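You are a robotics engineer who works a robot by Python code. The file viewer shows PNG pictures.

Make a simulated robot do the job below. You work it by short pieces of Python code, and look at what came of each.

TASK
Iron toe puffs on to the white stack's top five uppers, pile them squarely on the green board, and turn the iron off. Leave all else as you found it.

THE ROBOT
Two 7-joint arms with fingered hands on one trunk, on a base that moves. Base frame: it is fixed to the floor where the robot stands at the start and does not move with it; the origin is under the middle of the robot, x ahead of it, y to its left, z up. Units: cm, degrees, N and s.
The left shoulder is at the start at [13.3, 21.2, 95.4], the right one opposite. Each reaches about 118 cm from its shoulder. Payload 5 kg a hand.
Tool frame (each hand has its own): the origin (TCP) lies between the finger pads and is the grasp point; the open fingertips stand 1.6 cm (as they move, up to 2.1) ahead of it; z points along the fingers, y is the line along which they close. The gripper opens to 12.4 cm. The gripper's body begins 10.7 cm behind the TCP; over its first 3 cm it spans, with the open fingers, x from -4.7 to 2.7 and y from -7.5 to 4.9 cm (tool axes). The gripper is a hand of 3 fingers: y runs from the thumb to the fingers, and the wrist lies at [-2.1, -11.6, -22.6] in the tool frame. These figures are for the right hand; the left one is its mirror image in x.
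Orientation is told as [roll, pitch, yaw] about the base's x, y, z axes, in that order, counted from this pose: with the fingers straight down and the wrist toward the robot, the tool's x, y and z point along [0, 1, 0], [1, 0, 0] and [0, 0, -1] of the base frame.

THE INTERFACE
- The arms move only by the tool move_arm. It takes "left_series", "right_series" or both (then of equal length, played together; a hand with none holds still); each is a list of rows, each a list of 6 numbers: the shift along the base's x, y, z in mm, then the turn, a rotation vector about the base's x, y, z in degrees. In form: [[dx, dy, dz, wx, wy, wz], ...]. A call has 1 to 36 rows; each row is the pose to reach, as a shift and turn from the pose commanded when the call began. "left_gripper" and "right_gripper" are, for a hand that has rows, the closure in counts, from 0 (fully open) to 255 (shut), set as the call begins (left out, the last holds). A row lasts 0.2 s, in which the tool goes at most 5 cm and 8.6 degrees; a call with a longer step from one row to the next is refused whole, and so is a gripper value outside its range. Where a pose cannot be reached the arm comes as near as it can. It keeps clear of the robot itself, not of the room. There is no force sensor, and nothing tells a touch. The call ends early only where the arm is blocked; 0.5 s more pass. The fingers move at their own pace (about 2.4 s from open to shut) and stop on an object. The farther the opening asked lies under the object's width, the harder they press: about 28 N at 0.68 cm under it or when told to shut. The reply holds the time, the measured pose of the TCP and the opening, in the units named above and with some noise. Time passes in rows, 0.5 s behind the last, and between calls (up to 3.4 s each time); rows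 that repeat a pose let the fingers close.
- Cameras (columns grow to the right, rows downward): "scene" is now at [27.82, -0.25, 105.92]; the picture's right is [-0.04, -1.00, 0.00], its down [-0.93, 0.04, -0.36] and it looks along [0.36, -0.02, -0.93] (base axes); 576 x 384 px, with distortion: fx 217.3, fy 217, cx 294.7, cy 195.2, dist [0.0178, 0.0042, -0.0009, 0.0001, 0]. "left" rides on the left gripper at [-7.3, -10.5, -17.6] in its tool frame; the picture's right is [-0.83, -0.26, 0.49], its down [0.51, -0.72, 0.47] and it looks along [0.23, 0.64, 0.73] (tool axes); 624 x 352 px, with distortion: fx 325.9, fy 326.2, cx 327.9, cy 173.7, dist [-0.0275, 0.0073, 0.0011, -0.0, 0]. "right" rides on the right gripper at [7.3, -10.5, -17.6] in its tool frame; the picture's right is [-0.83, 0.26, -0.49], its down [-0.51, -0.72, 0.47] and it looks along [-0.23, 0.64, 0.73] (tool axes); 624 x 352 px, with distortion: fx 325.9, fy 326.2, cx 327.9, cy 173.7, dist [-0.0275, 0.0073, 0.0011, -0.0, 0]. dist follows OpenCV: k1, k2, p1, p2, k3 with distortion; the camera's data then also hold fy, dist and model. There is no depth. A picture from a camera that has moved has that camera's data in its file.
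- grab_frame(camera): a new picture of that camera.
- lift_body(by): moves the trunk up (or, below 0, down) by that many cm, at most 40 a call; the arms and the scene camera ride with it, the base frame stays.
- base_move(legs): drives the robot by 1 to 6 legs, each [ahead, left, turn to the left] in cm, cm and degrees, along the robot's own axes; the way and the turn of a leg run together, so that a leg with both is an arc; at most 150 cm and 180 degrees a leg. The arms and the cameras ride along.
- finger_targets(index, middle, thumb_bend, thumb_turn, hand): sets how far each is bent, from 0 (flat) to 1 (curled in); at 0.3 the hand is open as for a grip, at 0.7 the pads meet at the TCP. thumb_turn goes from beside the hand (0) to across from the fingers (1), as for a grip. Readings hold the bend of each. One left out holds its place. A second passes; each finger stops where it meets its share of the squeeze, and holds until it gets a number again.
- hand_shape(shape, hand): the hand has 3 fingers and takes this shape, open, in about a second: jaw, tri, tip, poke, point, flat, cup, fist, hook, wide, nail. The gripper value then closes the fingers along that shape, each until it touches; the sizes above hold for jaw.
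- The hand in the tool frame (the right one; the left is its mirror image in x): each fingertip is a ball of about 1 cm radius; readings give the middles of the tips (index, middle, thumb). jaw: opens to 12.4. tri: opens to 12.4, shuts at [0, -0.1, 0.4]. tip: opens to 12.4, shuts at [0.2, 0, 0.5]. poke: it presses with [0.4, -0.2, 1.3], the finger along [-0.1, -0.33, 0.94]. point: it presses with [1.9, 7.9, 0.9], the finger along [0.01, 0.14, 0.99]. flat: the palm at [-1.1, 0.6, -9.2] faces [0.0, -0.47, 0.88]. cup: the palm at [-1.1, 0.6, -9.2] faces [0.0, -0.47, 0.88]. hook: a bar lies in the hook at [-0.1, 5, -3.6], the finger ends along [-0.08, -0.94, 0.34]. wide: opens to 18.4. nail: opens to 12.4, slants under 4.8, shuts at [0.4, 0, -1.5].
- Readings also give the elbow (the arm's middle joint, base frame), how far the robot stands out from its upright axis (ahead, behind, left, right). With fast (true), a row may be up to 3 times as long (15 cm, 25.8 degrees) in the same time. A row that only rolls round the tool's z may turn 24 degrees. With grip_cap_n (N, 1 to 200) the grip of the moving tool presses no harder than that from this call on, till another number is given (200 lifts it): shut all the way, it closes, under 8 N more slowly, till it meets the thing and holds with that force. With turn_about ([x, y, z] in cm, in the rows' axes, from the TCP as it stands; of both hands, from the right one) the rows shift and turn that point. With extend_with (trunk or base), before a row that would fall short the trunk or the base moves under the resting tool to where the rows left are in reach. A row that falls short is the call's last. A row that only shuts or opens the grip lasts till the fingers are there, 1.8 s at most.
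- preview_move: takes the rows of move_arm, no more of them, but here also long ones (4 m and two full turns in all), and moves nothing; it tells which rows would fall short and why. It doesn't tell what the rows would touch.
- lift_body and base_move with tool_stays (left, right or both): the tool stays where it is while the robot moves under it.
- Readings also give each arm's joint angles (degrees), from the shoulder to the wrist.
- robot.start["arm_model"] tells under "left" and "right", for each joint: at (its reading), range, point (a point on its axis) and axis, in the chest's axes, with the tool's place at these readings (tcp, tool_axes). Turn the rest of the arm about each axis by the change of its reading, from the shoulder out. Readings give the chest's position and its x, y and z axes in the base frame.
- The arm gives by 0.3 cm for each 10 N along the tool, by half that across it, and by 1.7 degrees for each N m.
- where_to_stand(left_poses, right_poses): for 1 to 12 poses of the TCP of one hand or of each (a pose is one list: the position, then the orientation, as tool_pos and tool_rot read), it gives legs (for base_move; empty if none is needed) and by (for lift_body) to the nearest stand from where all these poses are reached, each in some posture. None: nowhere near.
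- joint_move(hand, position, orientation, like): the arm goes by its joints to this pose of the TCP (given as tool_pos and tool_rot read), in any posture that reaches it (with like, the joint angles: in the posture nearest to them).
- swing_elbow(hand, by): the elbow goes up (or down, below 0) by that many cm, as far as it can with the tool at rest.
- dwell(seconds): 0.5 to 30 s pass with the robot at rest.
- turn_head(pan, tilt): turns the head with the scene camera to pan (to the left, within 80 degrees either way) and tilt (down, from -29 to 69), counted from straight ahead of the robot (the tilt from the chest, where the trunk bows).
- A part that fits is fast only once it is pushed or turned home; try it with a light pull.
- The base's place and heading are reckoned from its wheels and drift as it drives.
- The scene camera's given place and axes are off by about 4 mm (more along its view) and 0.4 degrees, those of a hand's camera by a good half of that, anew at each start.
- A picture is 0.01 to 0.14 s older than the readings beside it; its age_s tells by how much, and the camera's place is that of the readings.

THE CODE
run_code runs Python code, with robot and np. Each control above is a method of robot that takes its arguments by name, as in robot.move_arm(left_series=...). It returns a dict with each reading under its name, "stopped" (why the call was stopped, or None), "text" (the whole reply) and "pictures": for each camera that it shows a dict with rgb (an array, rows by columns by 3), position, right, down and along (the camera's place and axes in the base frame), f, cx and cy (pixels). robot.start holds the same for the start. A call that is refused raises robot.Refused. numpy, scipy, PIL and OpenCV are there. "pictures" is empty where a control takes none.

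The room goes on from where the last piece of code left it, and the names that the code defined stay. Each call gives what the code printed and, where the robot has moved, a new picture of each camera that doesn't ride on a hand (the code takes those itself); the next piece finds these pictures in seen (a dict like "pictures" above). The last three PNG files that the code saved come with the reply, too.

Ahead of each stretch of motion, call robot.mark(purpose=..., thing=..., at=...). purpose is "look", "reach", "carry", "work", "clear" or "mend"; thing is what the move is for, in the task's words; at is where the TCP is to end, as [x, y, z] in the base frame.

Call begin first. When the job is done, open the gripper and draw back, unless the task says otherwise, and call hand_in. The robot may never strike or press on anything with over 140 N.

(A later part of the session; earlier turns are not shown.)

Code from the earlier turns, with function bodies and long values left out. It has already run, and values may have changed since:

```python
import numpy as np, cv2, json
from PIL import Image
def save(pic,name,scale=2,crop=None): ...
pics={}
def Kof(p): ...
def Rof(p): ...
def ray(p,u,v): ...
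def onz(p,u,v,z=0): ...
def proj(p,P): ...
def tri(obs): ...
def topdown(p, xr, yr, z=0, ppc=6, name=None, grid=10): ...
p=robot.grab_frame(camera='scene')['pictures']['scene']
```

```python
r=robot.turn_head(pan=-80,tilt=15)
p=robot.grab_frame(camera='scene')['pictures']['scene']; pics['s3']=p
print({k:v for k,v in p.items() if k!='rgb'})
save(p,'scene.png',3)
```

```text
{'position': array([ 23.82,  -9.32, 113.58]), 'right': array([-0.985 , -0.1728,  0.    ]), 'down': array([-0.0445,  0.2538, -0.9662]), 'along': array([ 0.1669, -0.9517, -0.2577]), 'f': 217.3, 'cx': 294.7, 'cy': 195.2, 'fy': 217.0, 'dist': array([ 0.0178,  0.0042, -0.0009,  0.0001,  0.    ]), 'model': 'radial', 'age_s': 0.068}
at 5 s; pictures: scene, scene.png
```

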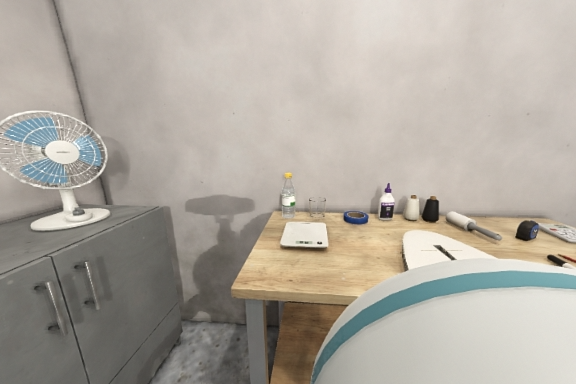

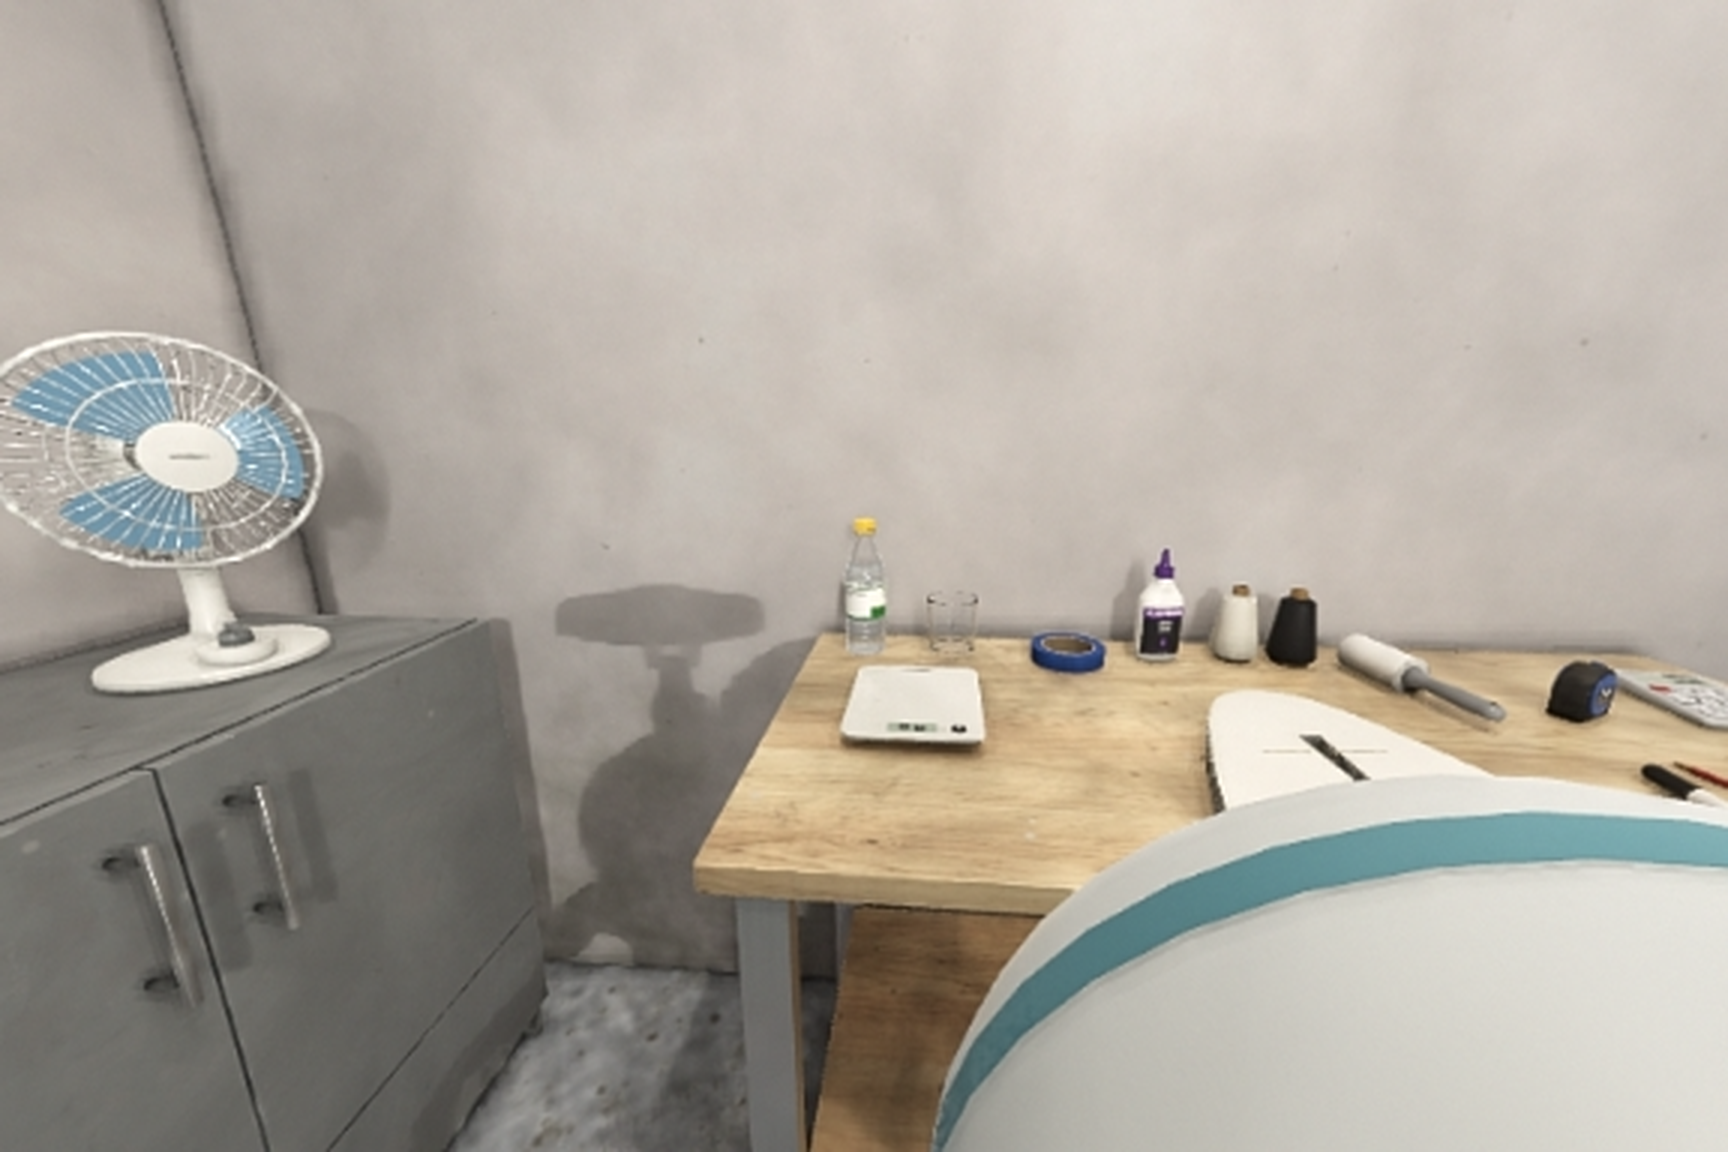

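```python
r=robot.turn_head(pan=80,tilt=30)
p=robot.grab_frame(camera='scene')['pictures']['scene']; pics['s4']=p
print({k:v for k,v in p.items() if k!='rgb'})
save(p,'scene.png',3)
```

```text
{'position': array([ 23.77,   9.02, 111.13]), 'right': array([ 0.985 , -0.1724,  0.    ]), 'down': array([-0.086 , -0.4913, -0.8667]), 'along': array([ 0.1494,  0.8537, -0.4988]), 'f': 217.3, 'cx': 294.7, 'cy': 195.2, 'fy': 217.0, 'dist': array([ 0.0178,  0.0042, -0.0009,  0.0001,  0.    ]), 'model': 'radial', 'age_s': 0.081}
at 8 s; pictures: scene, scene.png
```

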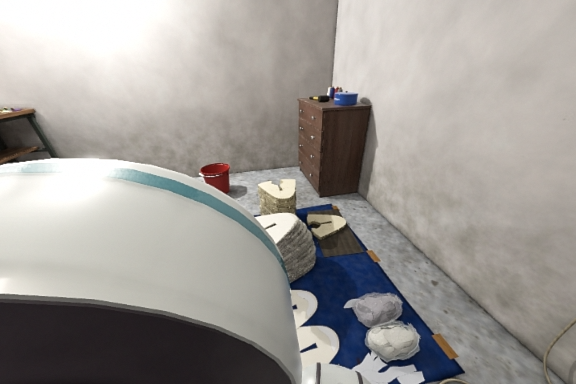

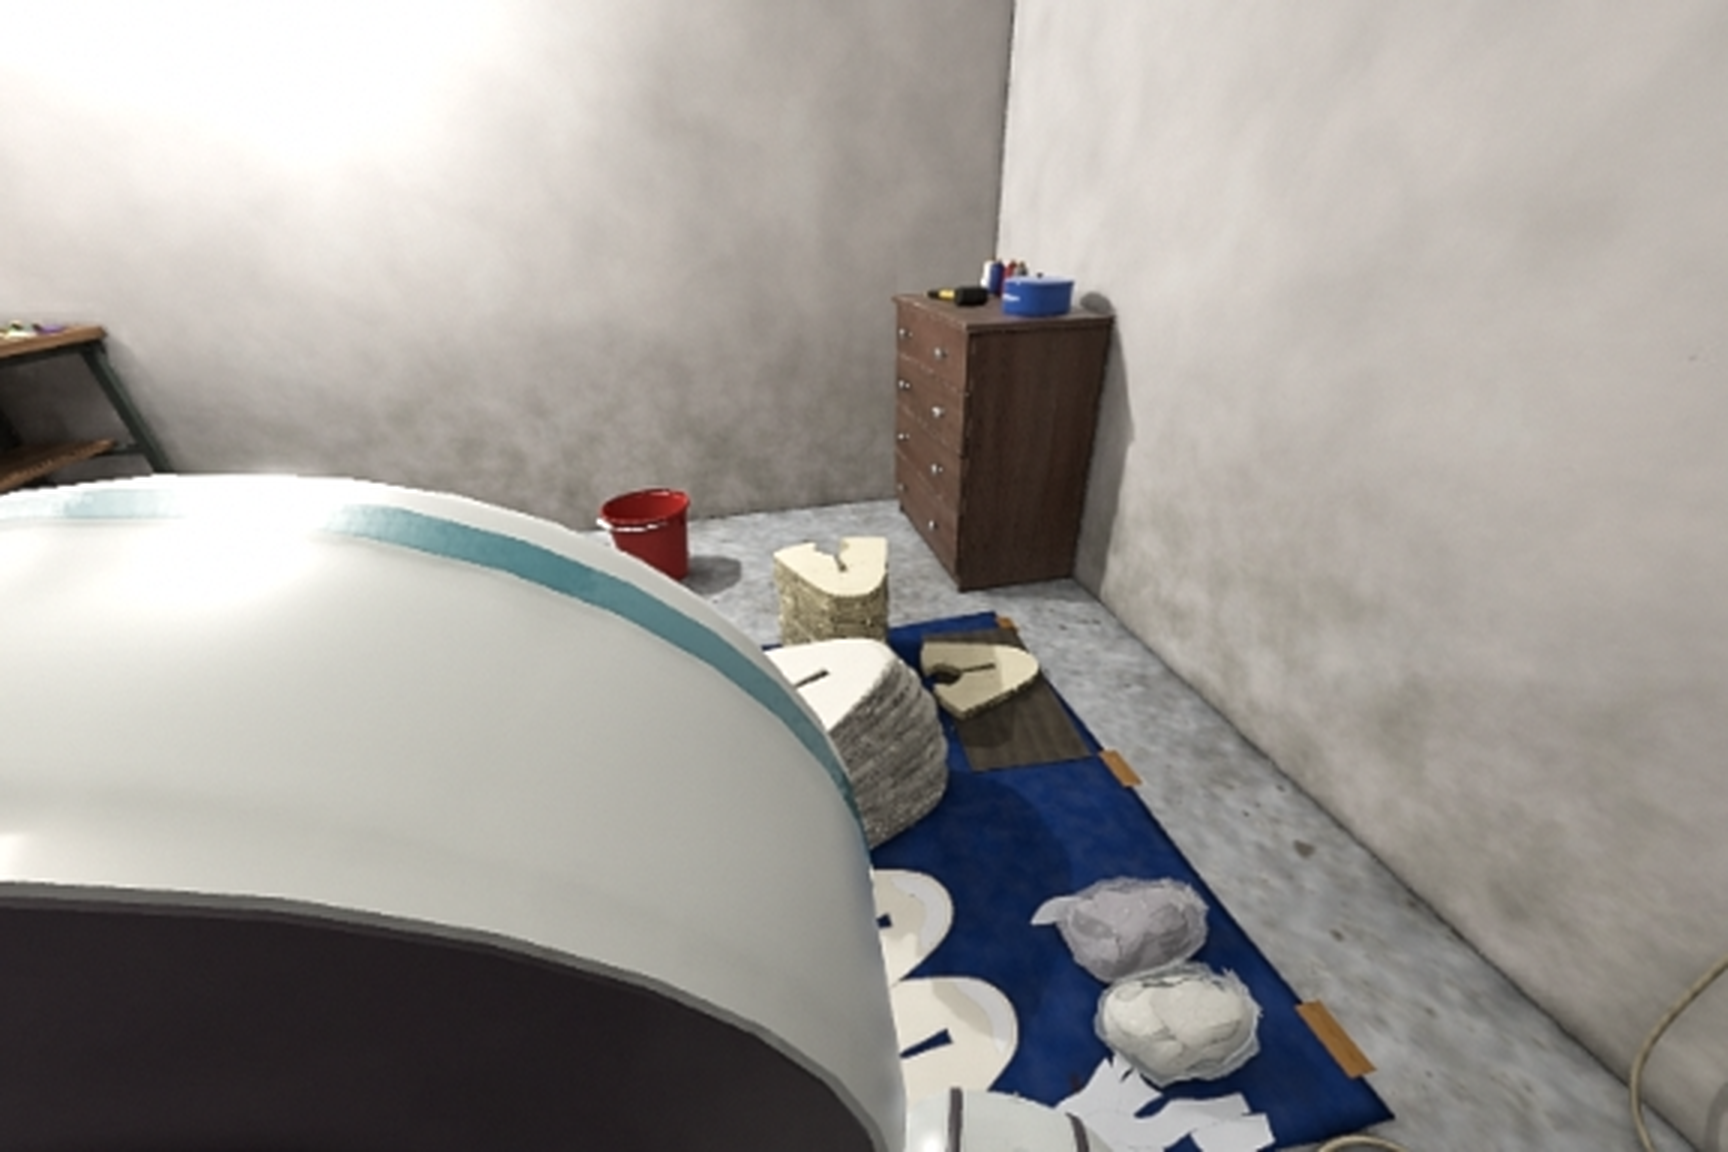

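```python
robot.mark(purpose="look",thing="green board and the tarp",at=[62.9,19.1,62.3])
r=robot.lift_body(by=40)
print(r['text'])
r=robot.turn_head(pan=75,tilt=50)
p=robot.grab_frame(camera='scene')['pictures']['scene']; pics['s5']=p
print({k:v for k,v in p.items() if k!='rgb'})
save(p,'scene.png',3)
```

```text
clock: 13.8
left_tool_pos: [62.77, 18.99, 61.97]
left_tool_rot: [0.0, 0.1, 0.1]
left_gripper_width: 12.36
left_shape: jaw
left_bend: [0.3, 0.3, 0.3, 0.97]
left_fingertips: [[-0.93, 7.05, 0.39], [1.58, 7.1, 0.56], [-0.01, -7.2, 0.15]]
left_joint angles: [14.0, 12.0, -14.1, 86.4, 2.8, -51.5, 16.6]
left_elbow: [8.23, 30.21, 90.1]
right_tool_pos: [73.29, -37.61, 68.25]
right_tool_rot: [0.2, 0.1, -0.1]
right_gripper_width: 12.38
right_shape: jaw
right_bend: [0.3, 0.3, 0.3, 0.97]
right_fingertips: [[0.94, 7.1, 0.41], [-1.63, 7.25, 0.44], [-0.02, -7.22, 0.17]]
right_joint angles: [26.5, 22.0, -7.2, 74.0, 22.8, -52.0, 0.6]
right_elbow: [17.63, -38.94, 95.06]
trunk travel left (down, up): [-55.0, 1.3]
robot x, y, heading: [-0.1, -0.01, 0.2]
stands out: [82.9, 26.0, 38.0, 47.2]
chest position: [-0.36, -0.11, 137.01]
chest axes: [[0.9846, 0.0, -0.1748], [0.0, 1.0, 0.0], [0.1748, 0.0, 0.9846]]
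head pan, tilt: [80.1, 29.9]
{'position': array([  6.66,   7.52, 152.98]), 'right': array([ 0.9658, -0.2592,  0.    ]), 'down': array([-0.1985, -0.7395, -0.6433]), 'along': array([ 0.1668,  0.6213, -0.7656]), 'f': 217.3, 'cx': 294.7, 'cy': 195.2, 'fy': 217.0, 'dist': array([ 0.0178,  0.0042, -0.0009,  0.0001,  0.    ]), 'model': 'radial', 'age_s': 0.092}
at 15 s; pictures: scene, scene.png
```

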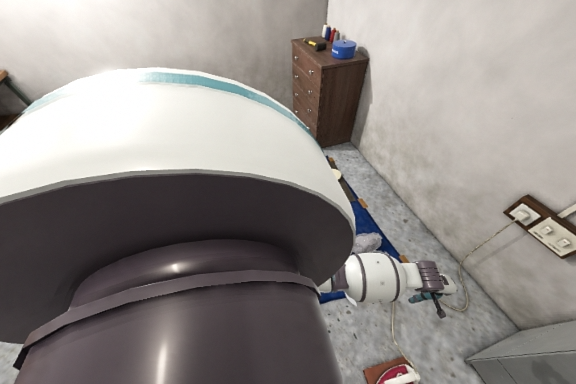

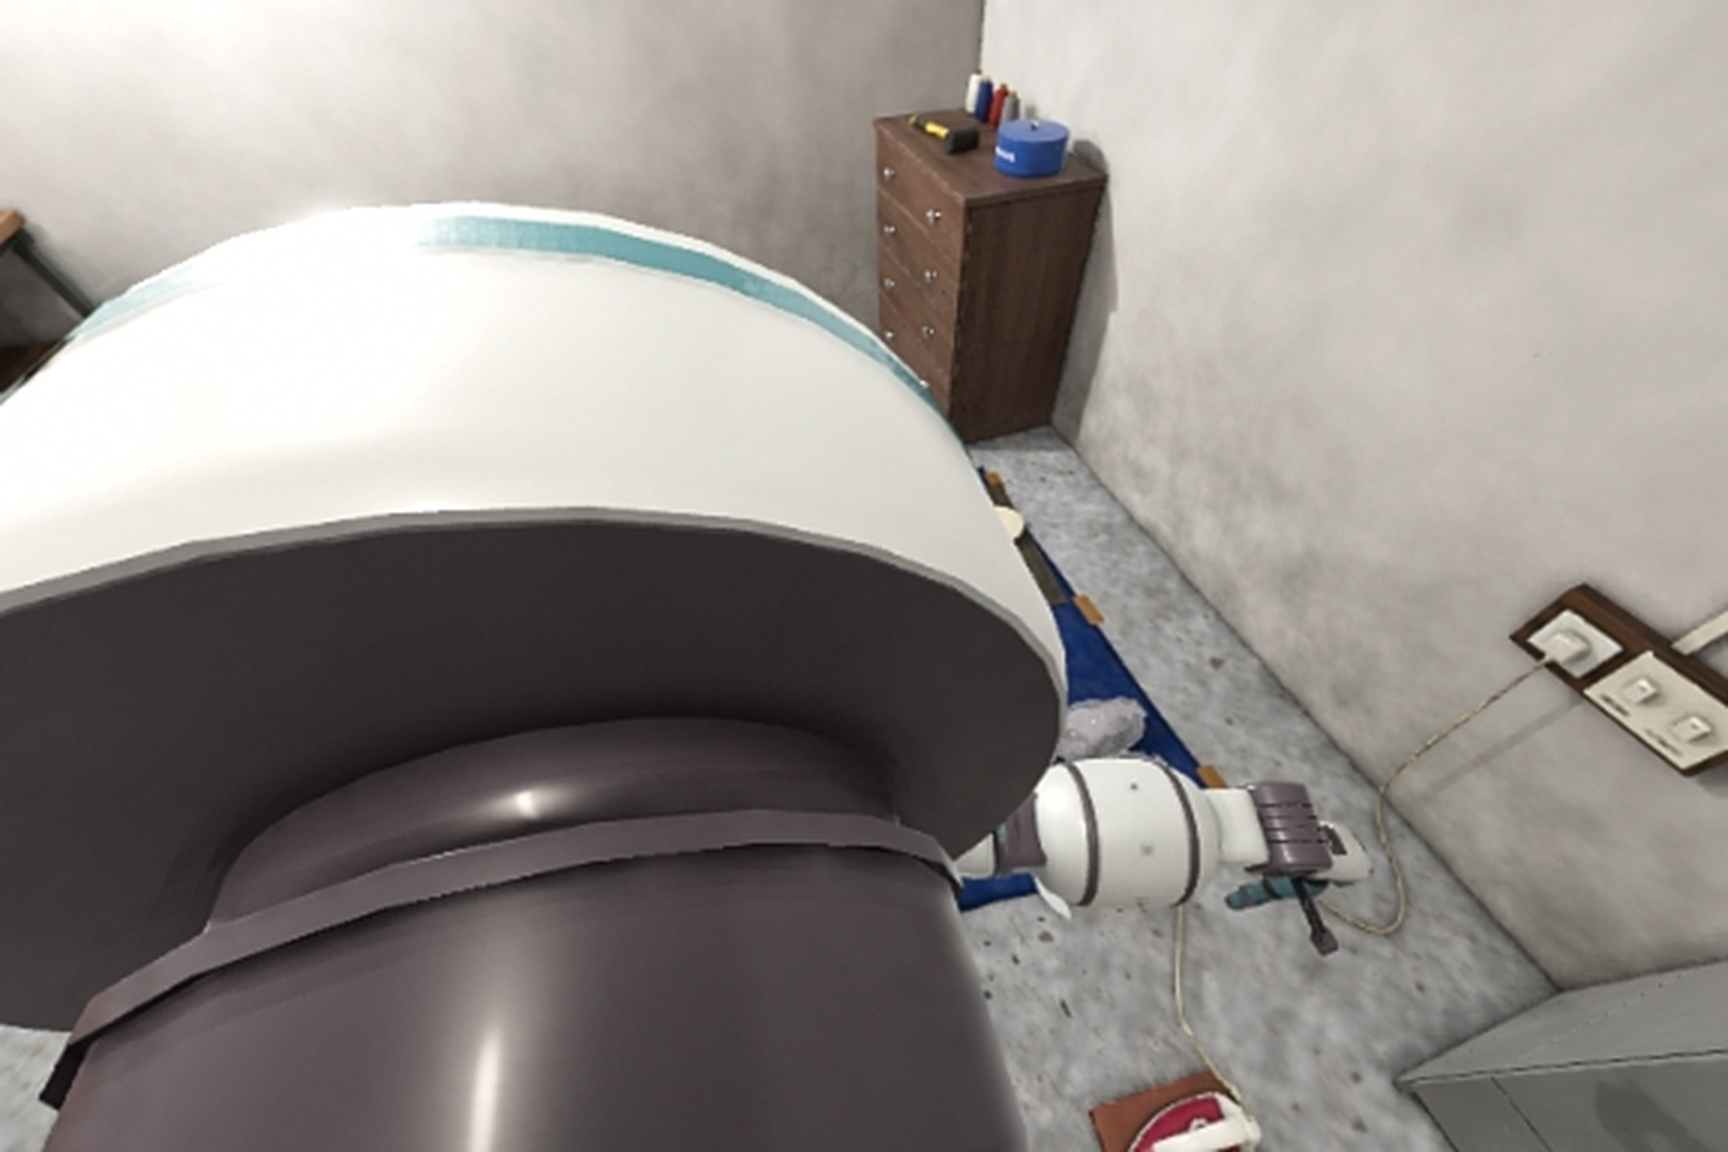

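```python
robot.mark(purpose="look",thing="green board and the tarp",at=[-2,65,62])
r=robot.base_move(legs=[[0,0,75]])
print(r['text'])
r=robot.turn_head(pan=5,tilt=55)
p=robot.grab_frame(camera='scene')['pictures']['scene']; pics['s6']=p
print({k:v for k,v in p.items() if k!='rgb'})
save(p,'scene.png',3)
```

```text
clock: 18.7
left_tool_pos: [-1.77, 65.74, 62.22]
left_tool_rot: [0.0, -0.1, 74.7]
left_gripper_width: 12.36
left_shape: jaw
left_bend: [0.3, 0.3, 0.3, 0.97]
left_fingertips: [[-0.93, 7.05, 0.39], [1.58, 7.1, 0.56], [-0.01, -7.2, 0.15]]
left_joint angles: [14.0, 12.1, -14.0, 86.6, 2.9, -51.6, 16.6]
left_elbow: [-27.21, 15.88, 90.09]
right_tool_pos: [55.57, 60.82, 68.63]
right_tool_rot: [0.0, 0.0, 74.7]
right_gripper_width: 12.38
right_shape: jaw
right_bend: [0.3, 0.3, 0.3, 0.97]
right_fingertips: [[0.94, 7.1, 0.41], [-1.63, 7.25, 0.44], [-0.02, -7.22, 0.17]]
right_joint angles: [26.6, 22.0, -7.2, 74.1, 22.7, -52.1, 0.7]
right_elbow: [42.32, 6.9, 95.01]
trunk travel left (down, up): [-55.0, 1.3]
robot x, y, heading: [-0.15, 0.15, 74.6]
stands out: [83.0, 26.0, 38.0, 47.2]
chest position: [-0.16, -0.38, 137.08]
chest axes: [[0.2594, 0.9499, -0.1743], [-0.9647, 0.2634, 0.0001], [0.046, 0.1681, 0.9847]]
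head pan, tilt: [75.0, 50.0]
{'position': array([  2.52,  11.66, 152.33]), 'right': array([ 0.9841, -0.1776,  0.    ]), 'down': array([-0.1454, -0.8054, -0.5746]), 'along': array([ 0.1021,  0.5655, -0.8184]), 'f': 217.3, 'cx': 294.7, 'cy': 195.2, 'fy': 217.0, 'dist': array([ 0.0178,  0.0042, -0.0009,  0.0001,  0.    ]), 'model': 'radial', 'age_s': 0.081}
at 21 s; pictures: scene, scene.png
```

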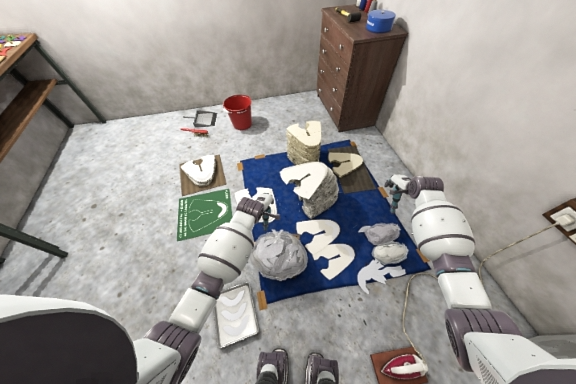

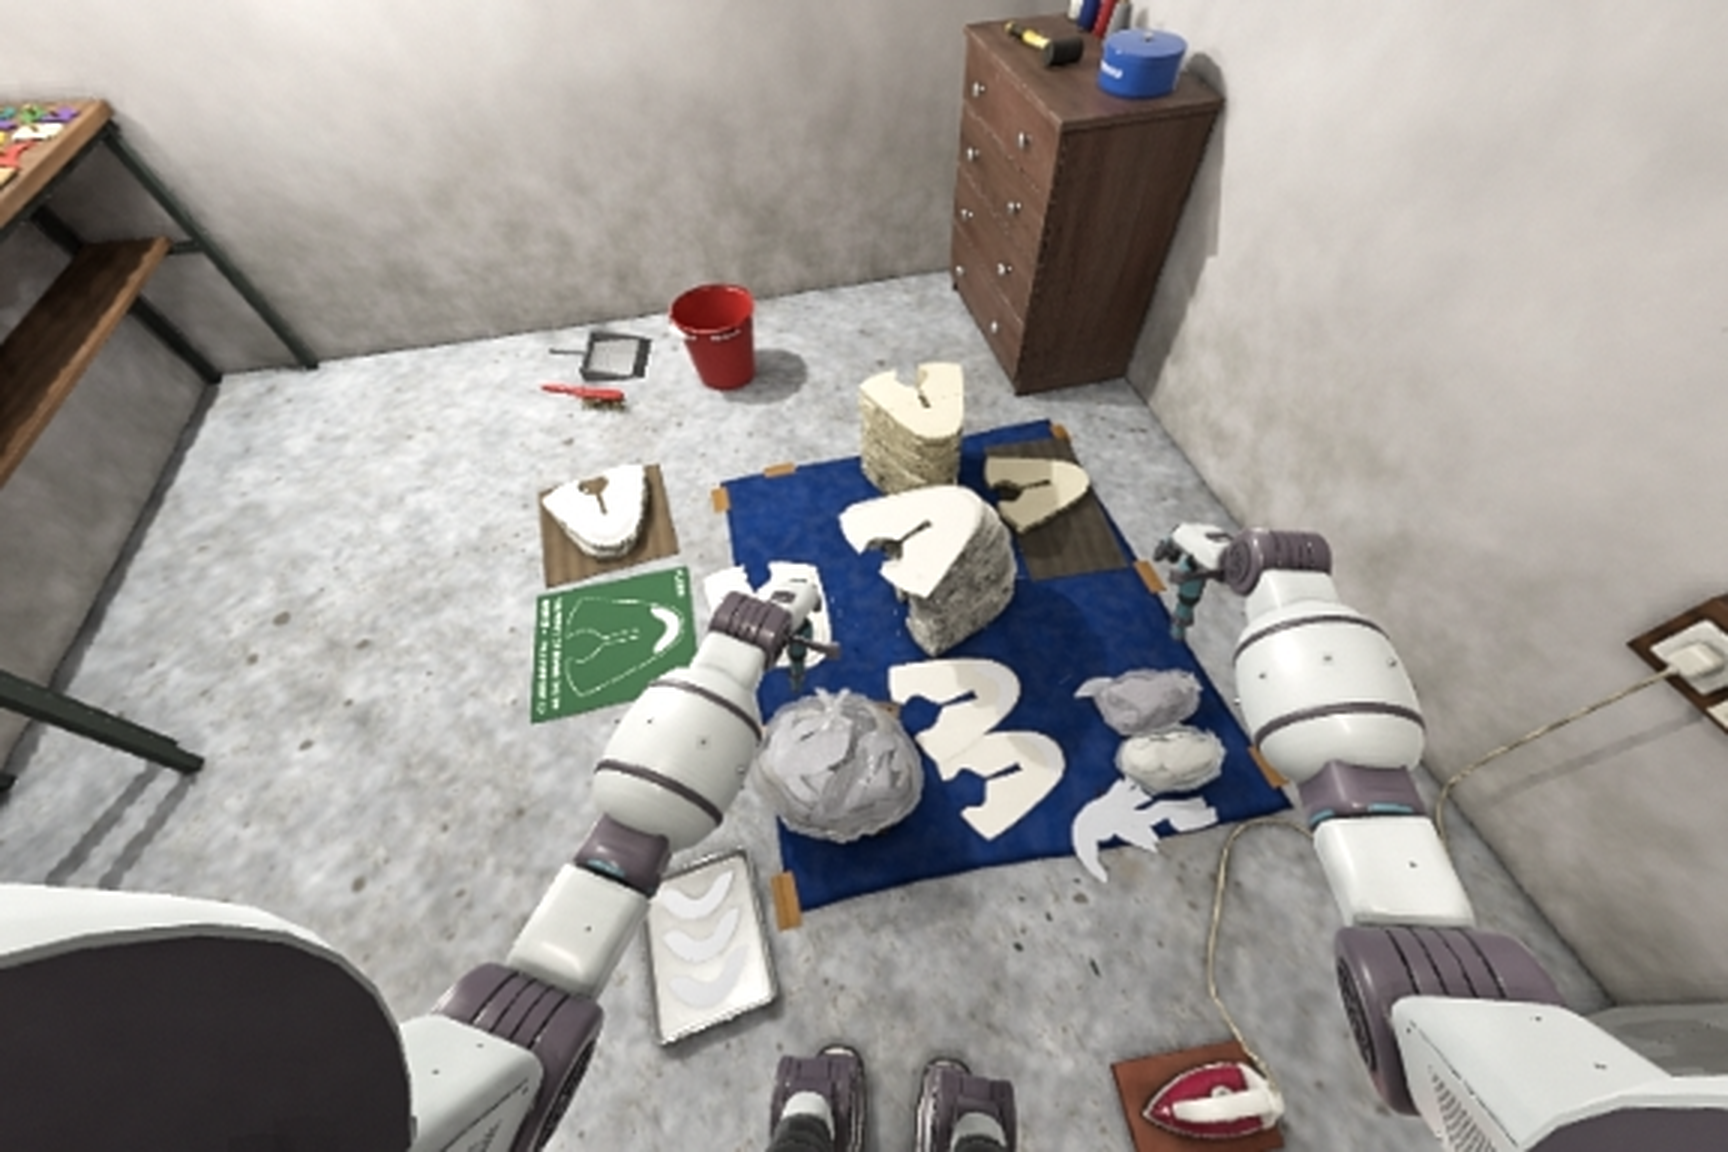

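```python
def grab(c='scene',n=6):
    ps=[robot.grab_frame(camera=c)['pictures'][c] for i in range(n)]
    p=dict(ps[-1]); p['rgb']=np.clip(np.mean([q['rgb'].astype(float) for q in ps],0)+0.5,0,255).astype(np.uint8)
    for k in ['position','right','down','along']: p[k]=np.mean([q[k] for q in ps],0)
    return p
pics['s6']=p=grab()
topdown(p,(-110,150),(-30,230),0,5,'a.png')
save(p,'b.png',9,(165,140,300,250))
save(p,'c.png',8,(200,210,380,360))
```

```text
at 21 s; pictures: a.png, b.png, c.png
```

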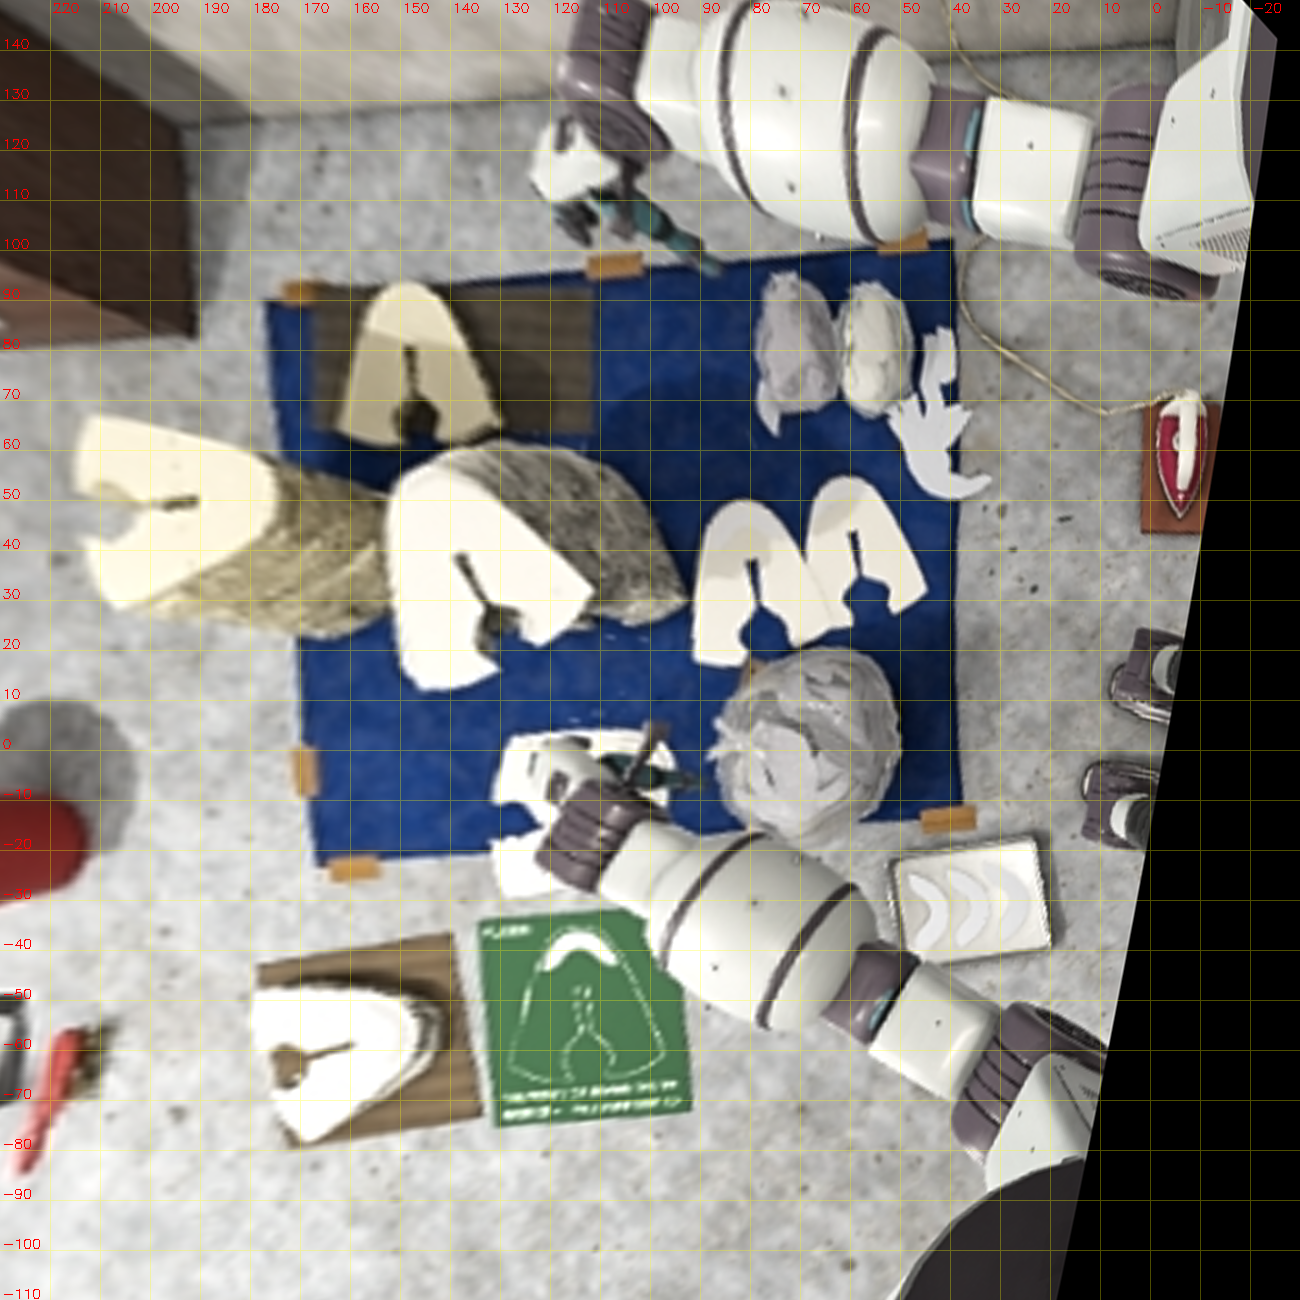

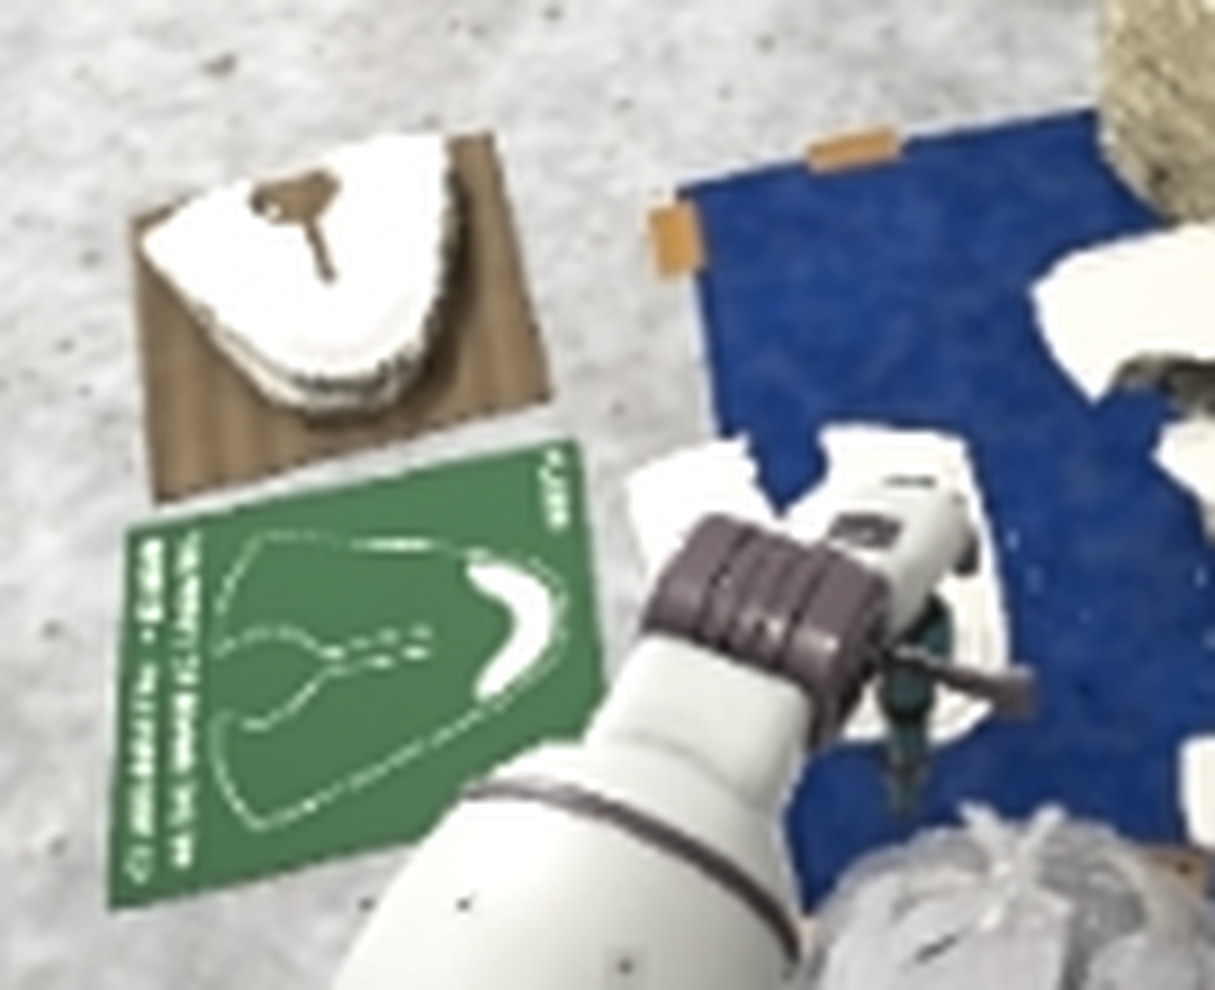

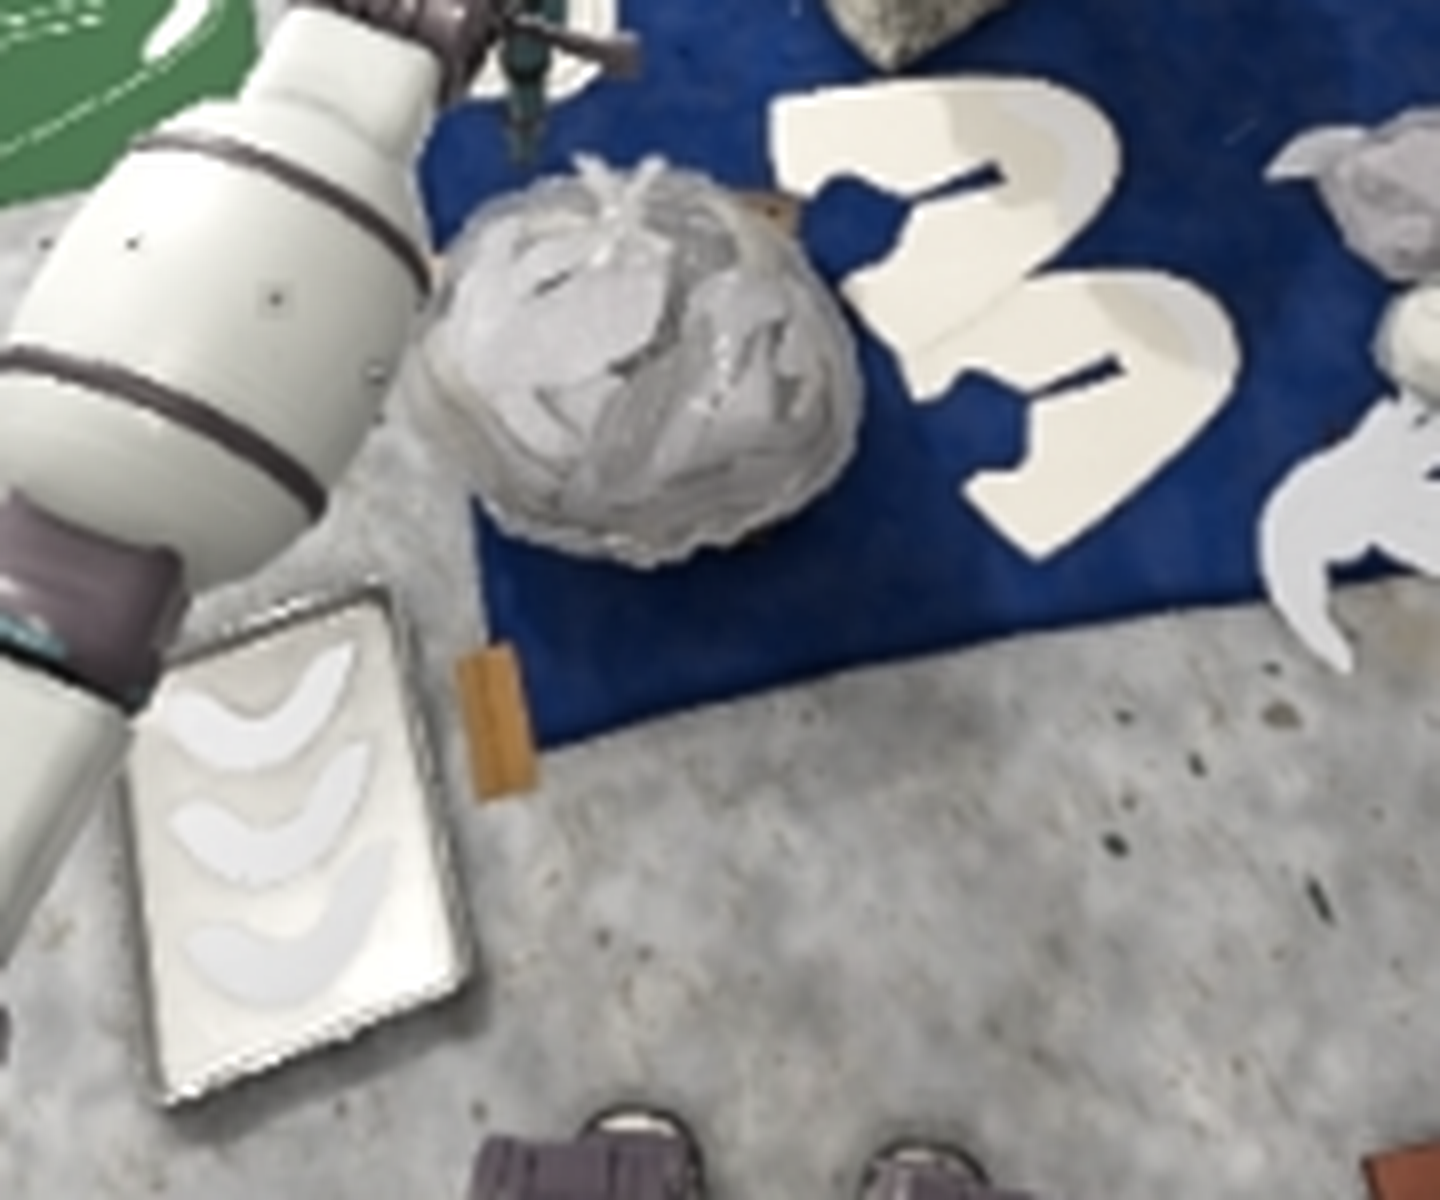

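```python
pics['l6']=grab('left');pics['r6']=grab('right')
save(pics['l6'],'a.png',2.5);save(pics['r6'],'b.png',2.5)
```

```text
at 21 s; pictures: a.png, b.png
```

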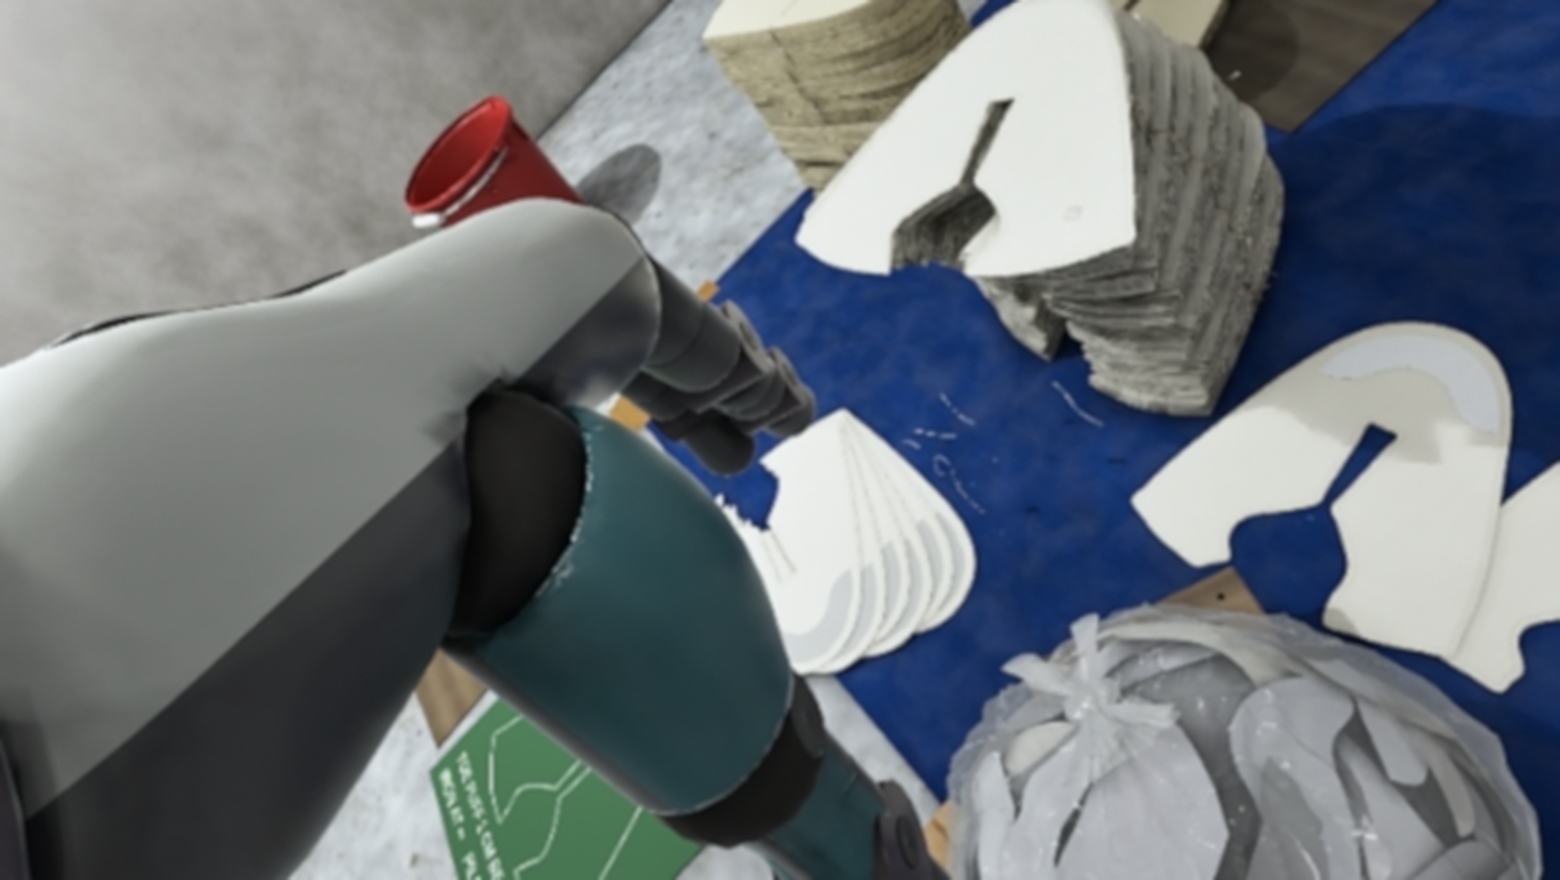

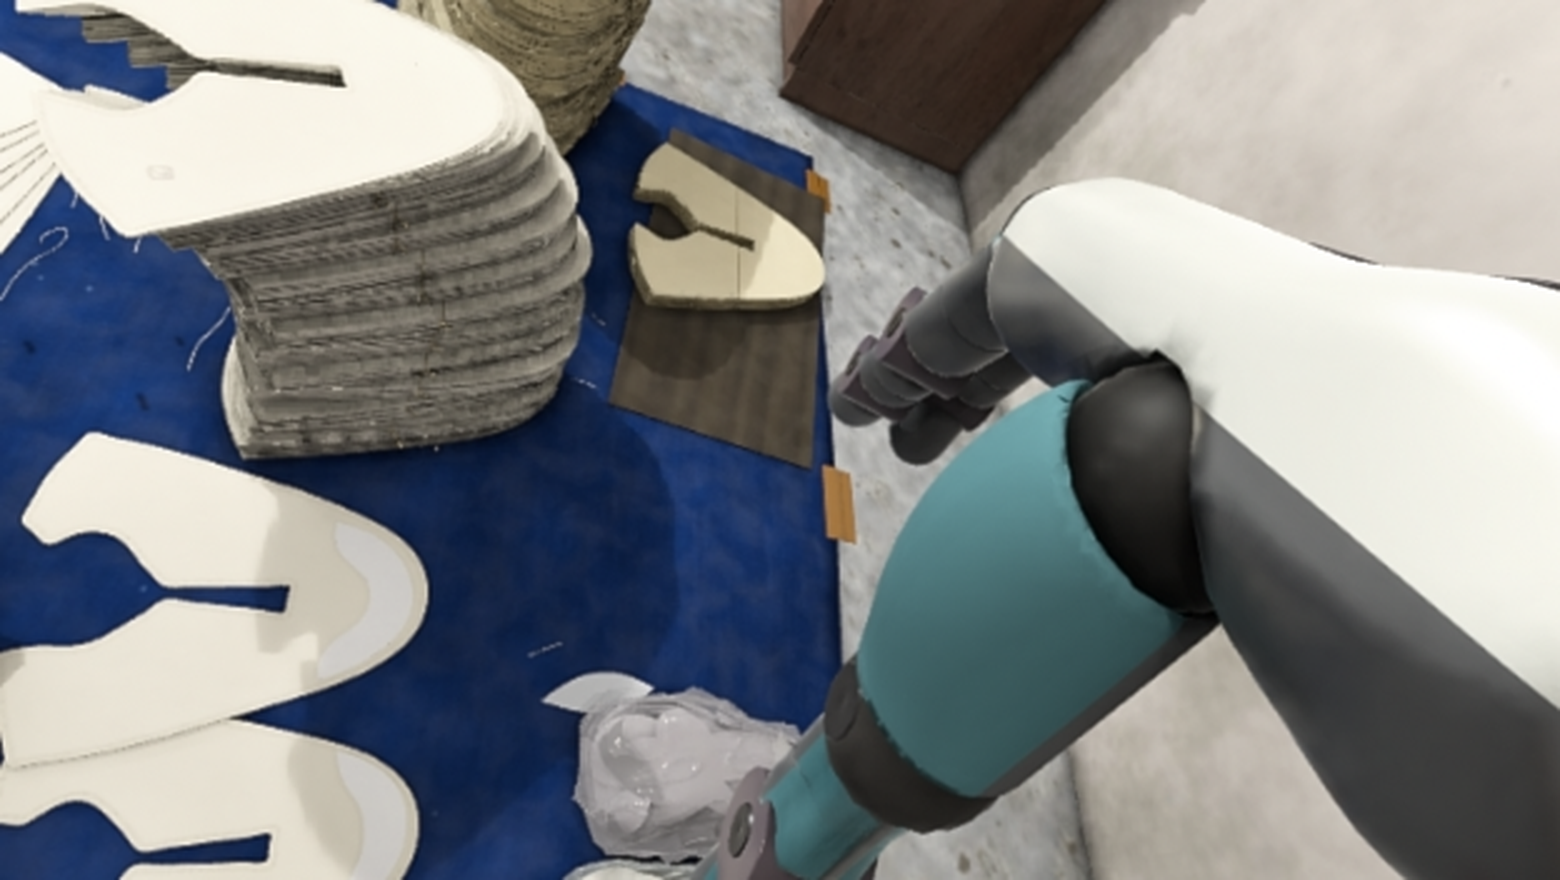

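```python
def px(U,V,s,crop=(0,0)): return ((U+0.5)/s-0.5+crop[0],(V+0.5)/s-0.5+crop[1])
def O(name,U,V,s,crop=(0,0)): return (pics[name],)+px(U,V,s,crop)
np.set_printoptions(precision=2,suppress=True,linewidth=150)
print('heel near',tri([O('s6',922,598,3),O('l6',1134,243,2.5),O('r6',128,237,2.5),O('s1',606,549,3)]))
print('slit end',tri([O('s6',930,524,3),O('l6',1001,101,2.5),O('r6',343,76,2.5),O('s1',611,462,3)]))
print('heel far',tri([O('s6',839,518,3),O('l6',796,240,2.5)]))
print('base heel near',tri([O('s6',929,656,3),O('l6',1210,415,2.5),O('r6',243,459,2.5),O('s1',682,645,3)]))
print('sw1',tri([O('s1',1546,365,3),O('s5',1640,690,3)]))
print('sw2',tri([O('s1',1613,388,3),O('s5',1690,728,3)]))
print('plug',tri([O('s1',1450,342,3),O('s5',1567,650,3),O('s6',1700,660,3)]))
print('bag knot',tri([O('s6',830,703,3),O('l6',1085,700,2.5)]))
save(pics['s0'],'a.png',16,(275,185,335,255))
save(pics['s1'],'b.png',12,(335,325,425,384))
save(pics['s6'],'c.png',14,(365,340,435,384))
```

```text
heel near (array([24.16, 88.84, 34.62]), [array([-0.7, -0.2]), array([0.1, 0.5]), array([-2. ,  2.2]), array([ 1.1, -1. ])])
slit end (array([ 29.92, 109.07,  35.15]), [array([-1.3, -0.5]), array([ 3.1, -1.2]), array([0.1, 3.7]), array([-0.3, -1. ])])
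heel far (array([  9.27, 113.18,  36.41]), [array([-0.8, -0. ]), array([ 2.2, -1.5])])
base heel near (array([28.6 , 92.3 ,  0.77]), [array([-0.3, -0. ]), array([0.4, 0. ]), array([0.4, 0.9]), array([-0.1, -0.4])])
sw1 (array([134.82,  30.13,  62.18]), [array([0.2, 0. ]), array([-0.2, -0.1])])
sw2 (array([134.29,  23.2 ,  62.86]), [array([0.3, 0.1]), array([-0.3, -0.2])])
plug (array([131.72,  39.  ,  62.08]), [array([ 2.9, -0.2]), array([ 0.4, -0.4]), array([-3.5, -0.5])])
bag knot (array([ 1.11, 70.56, 28.27]), [array([-0.8, -0. ]), array([ 2.7, -1.6])])
at 21 s; pictures: a.png, b.png, c.png
```

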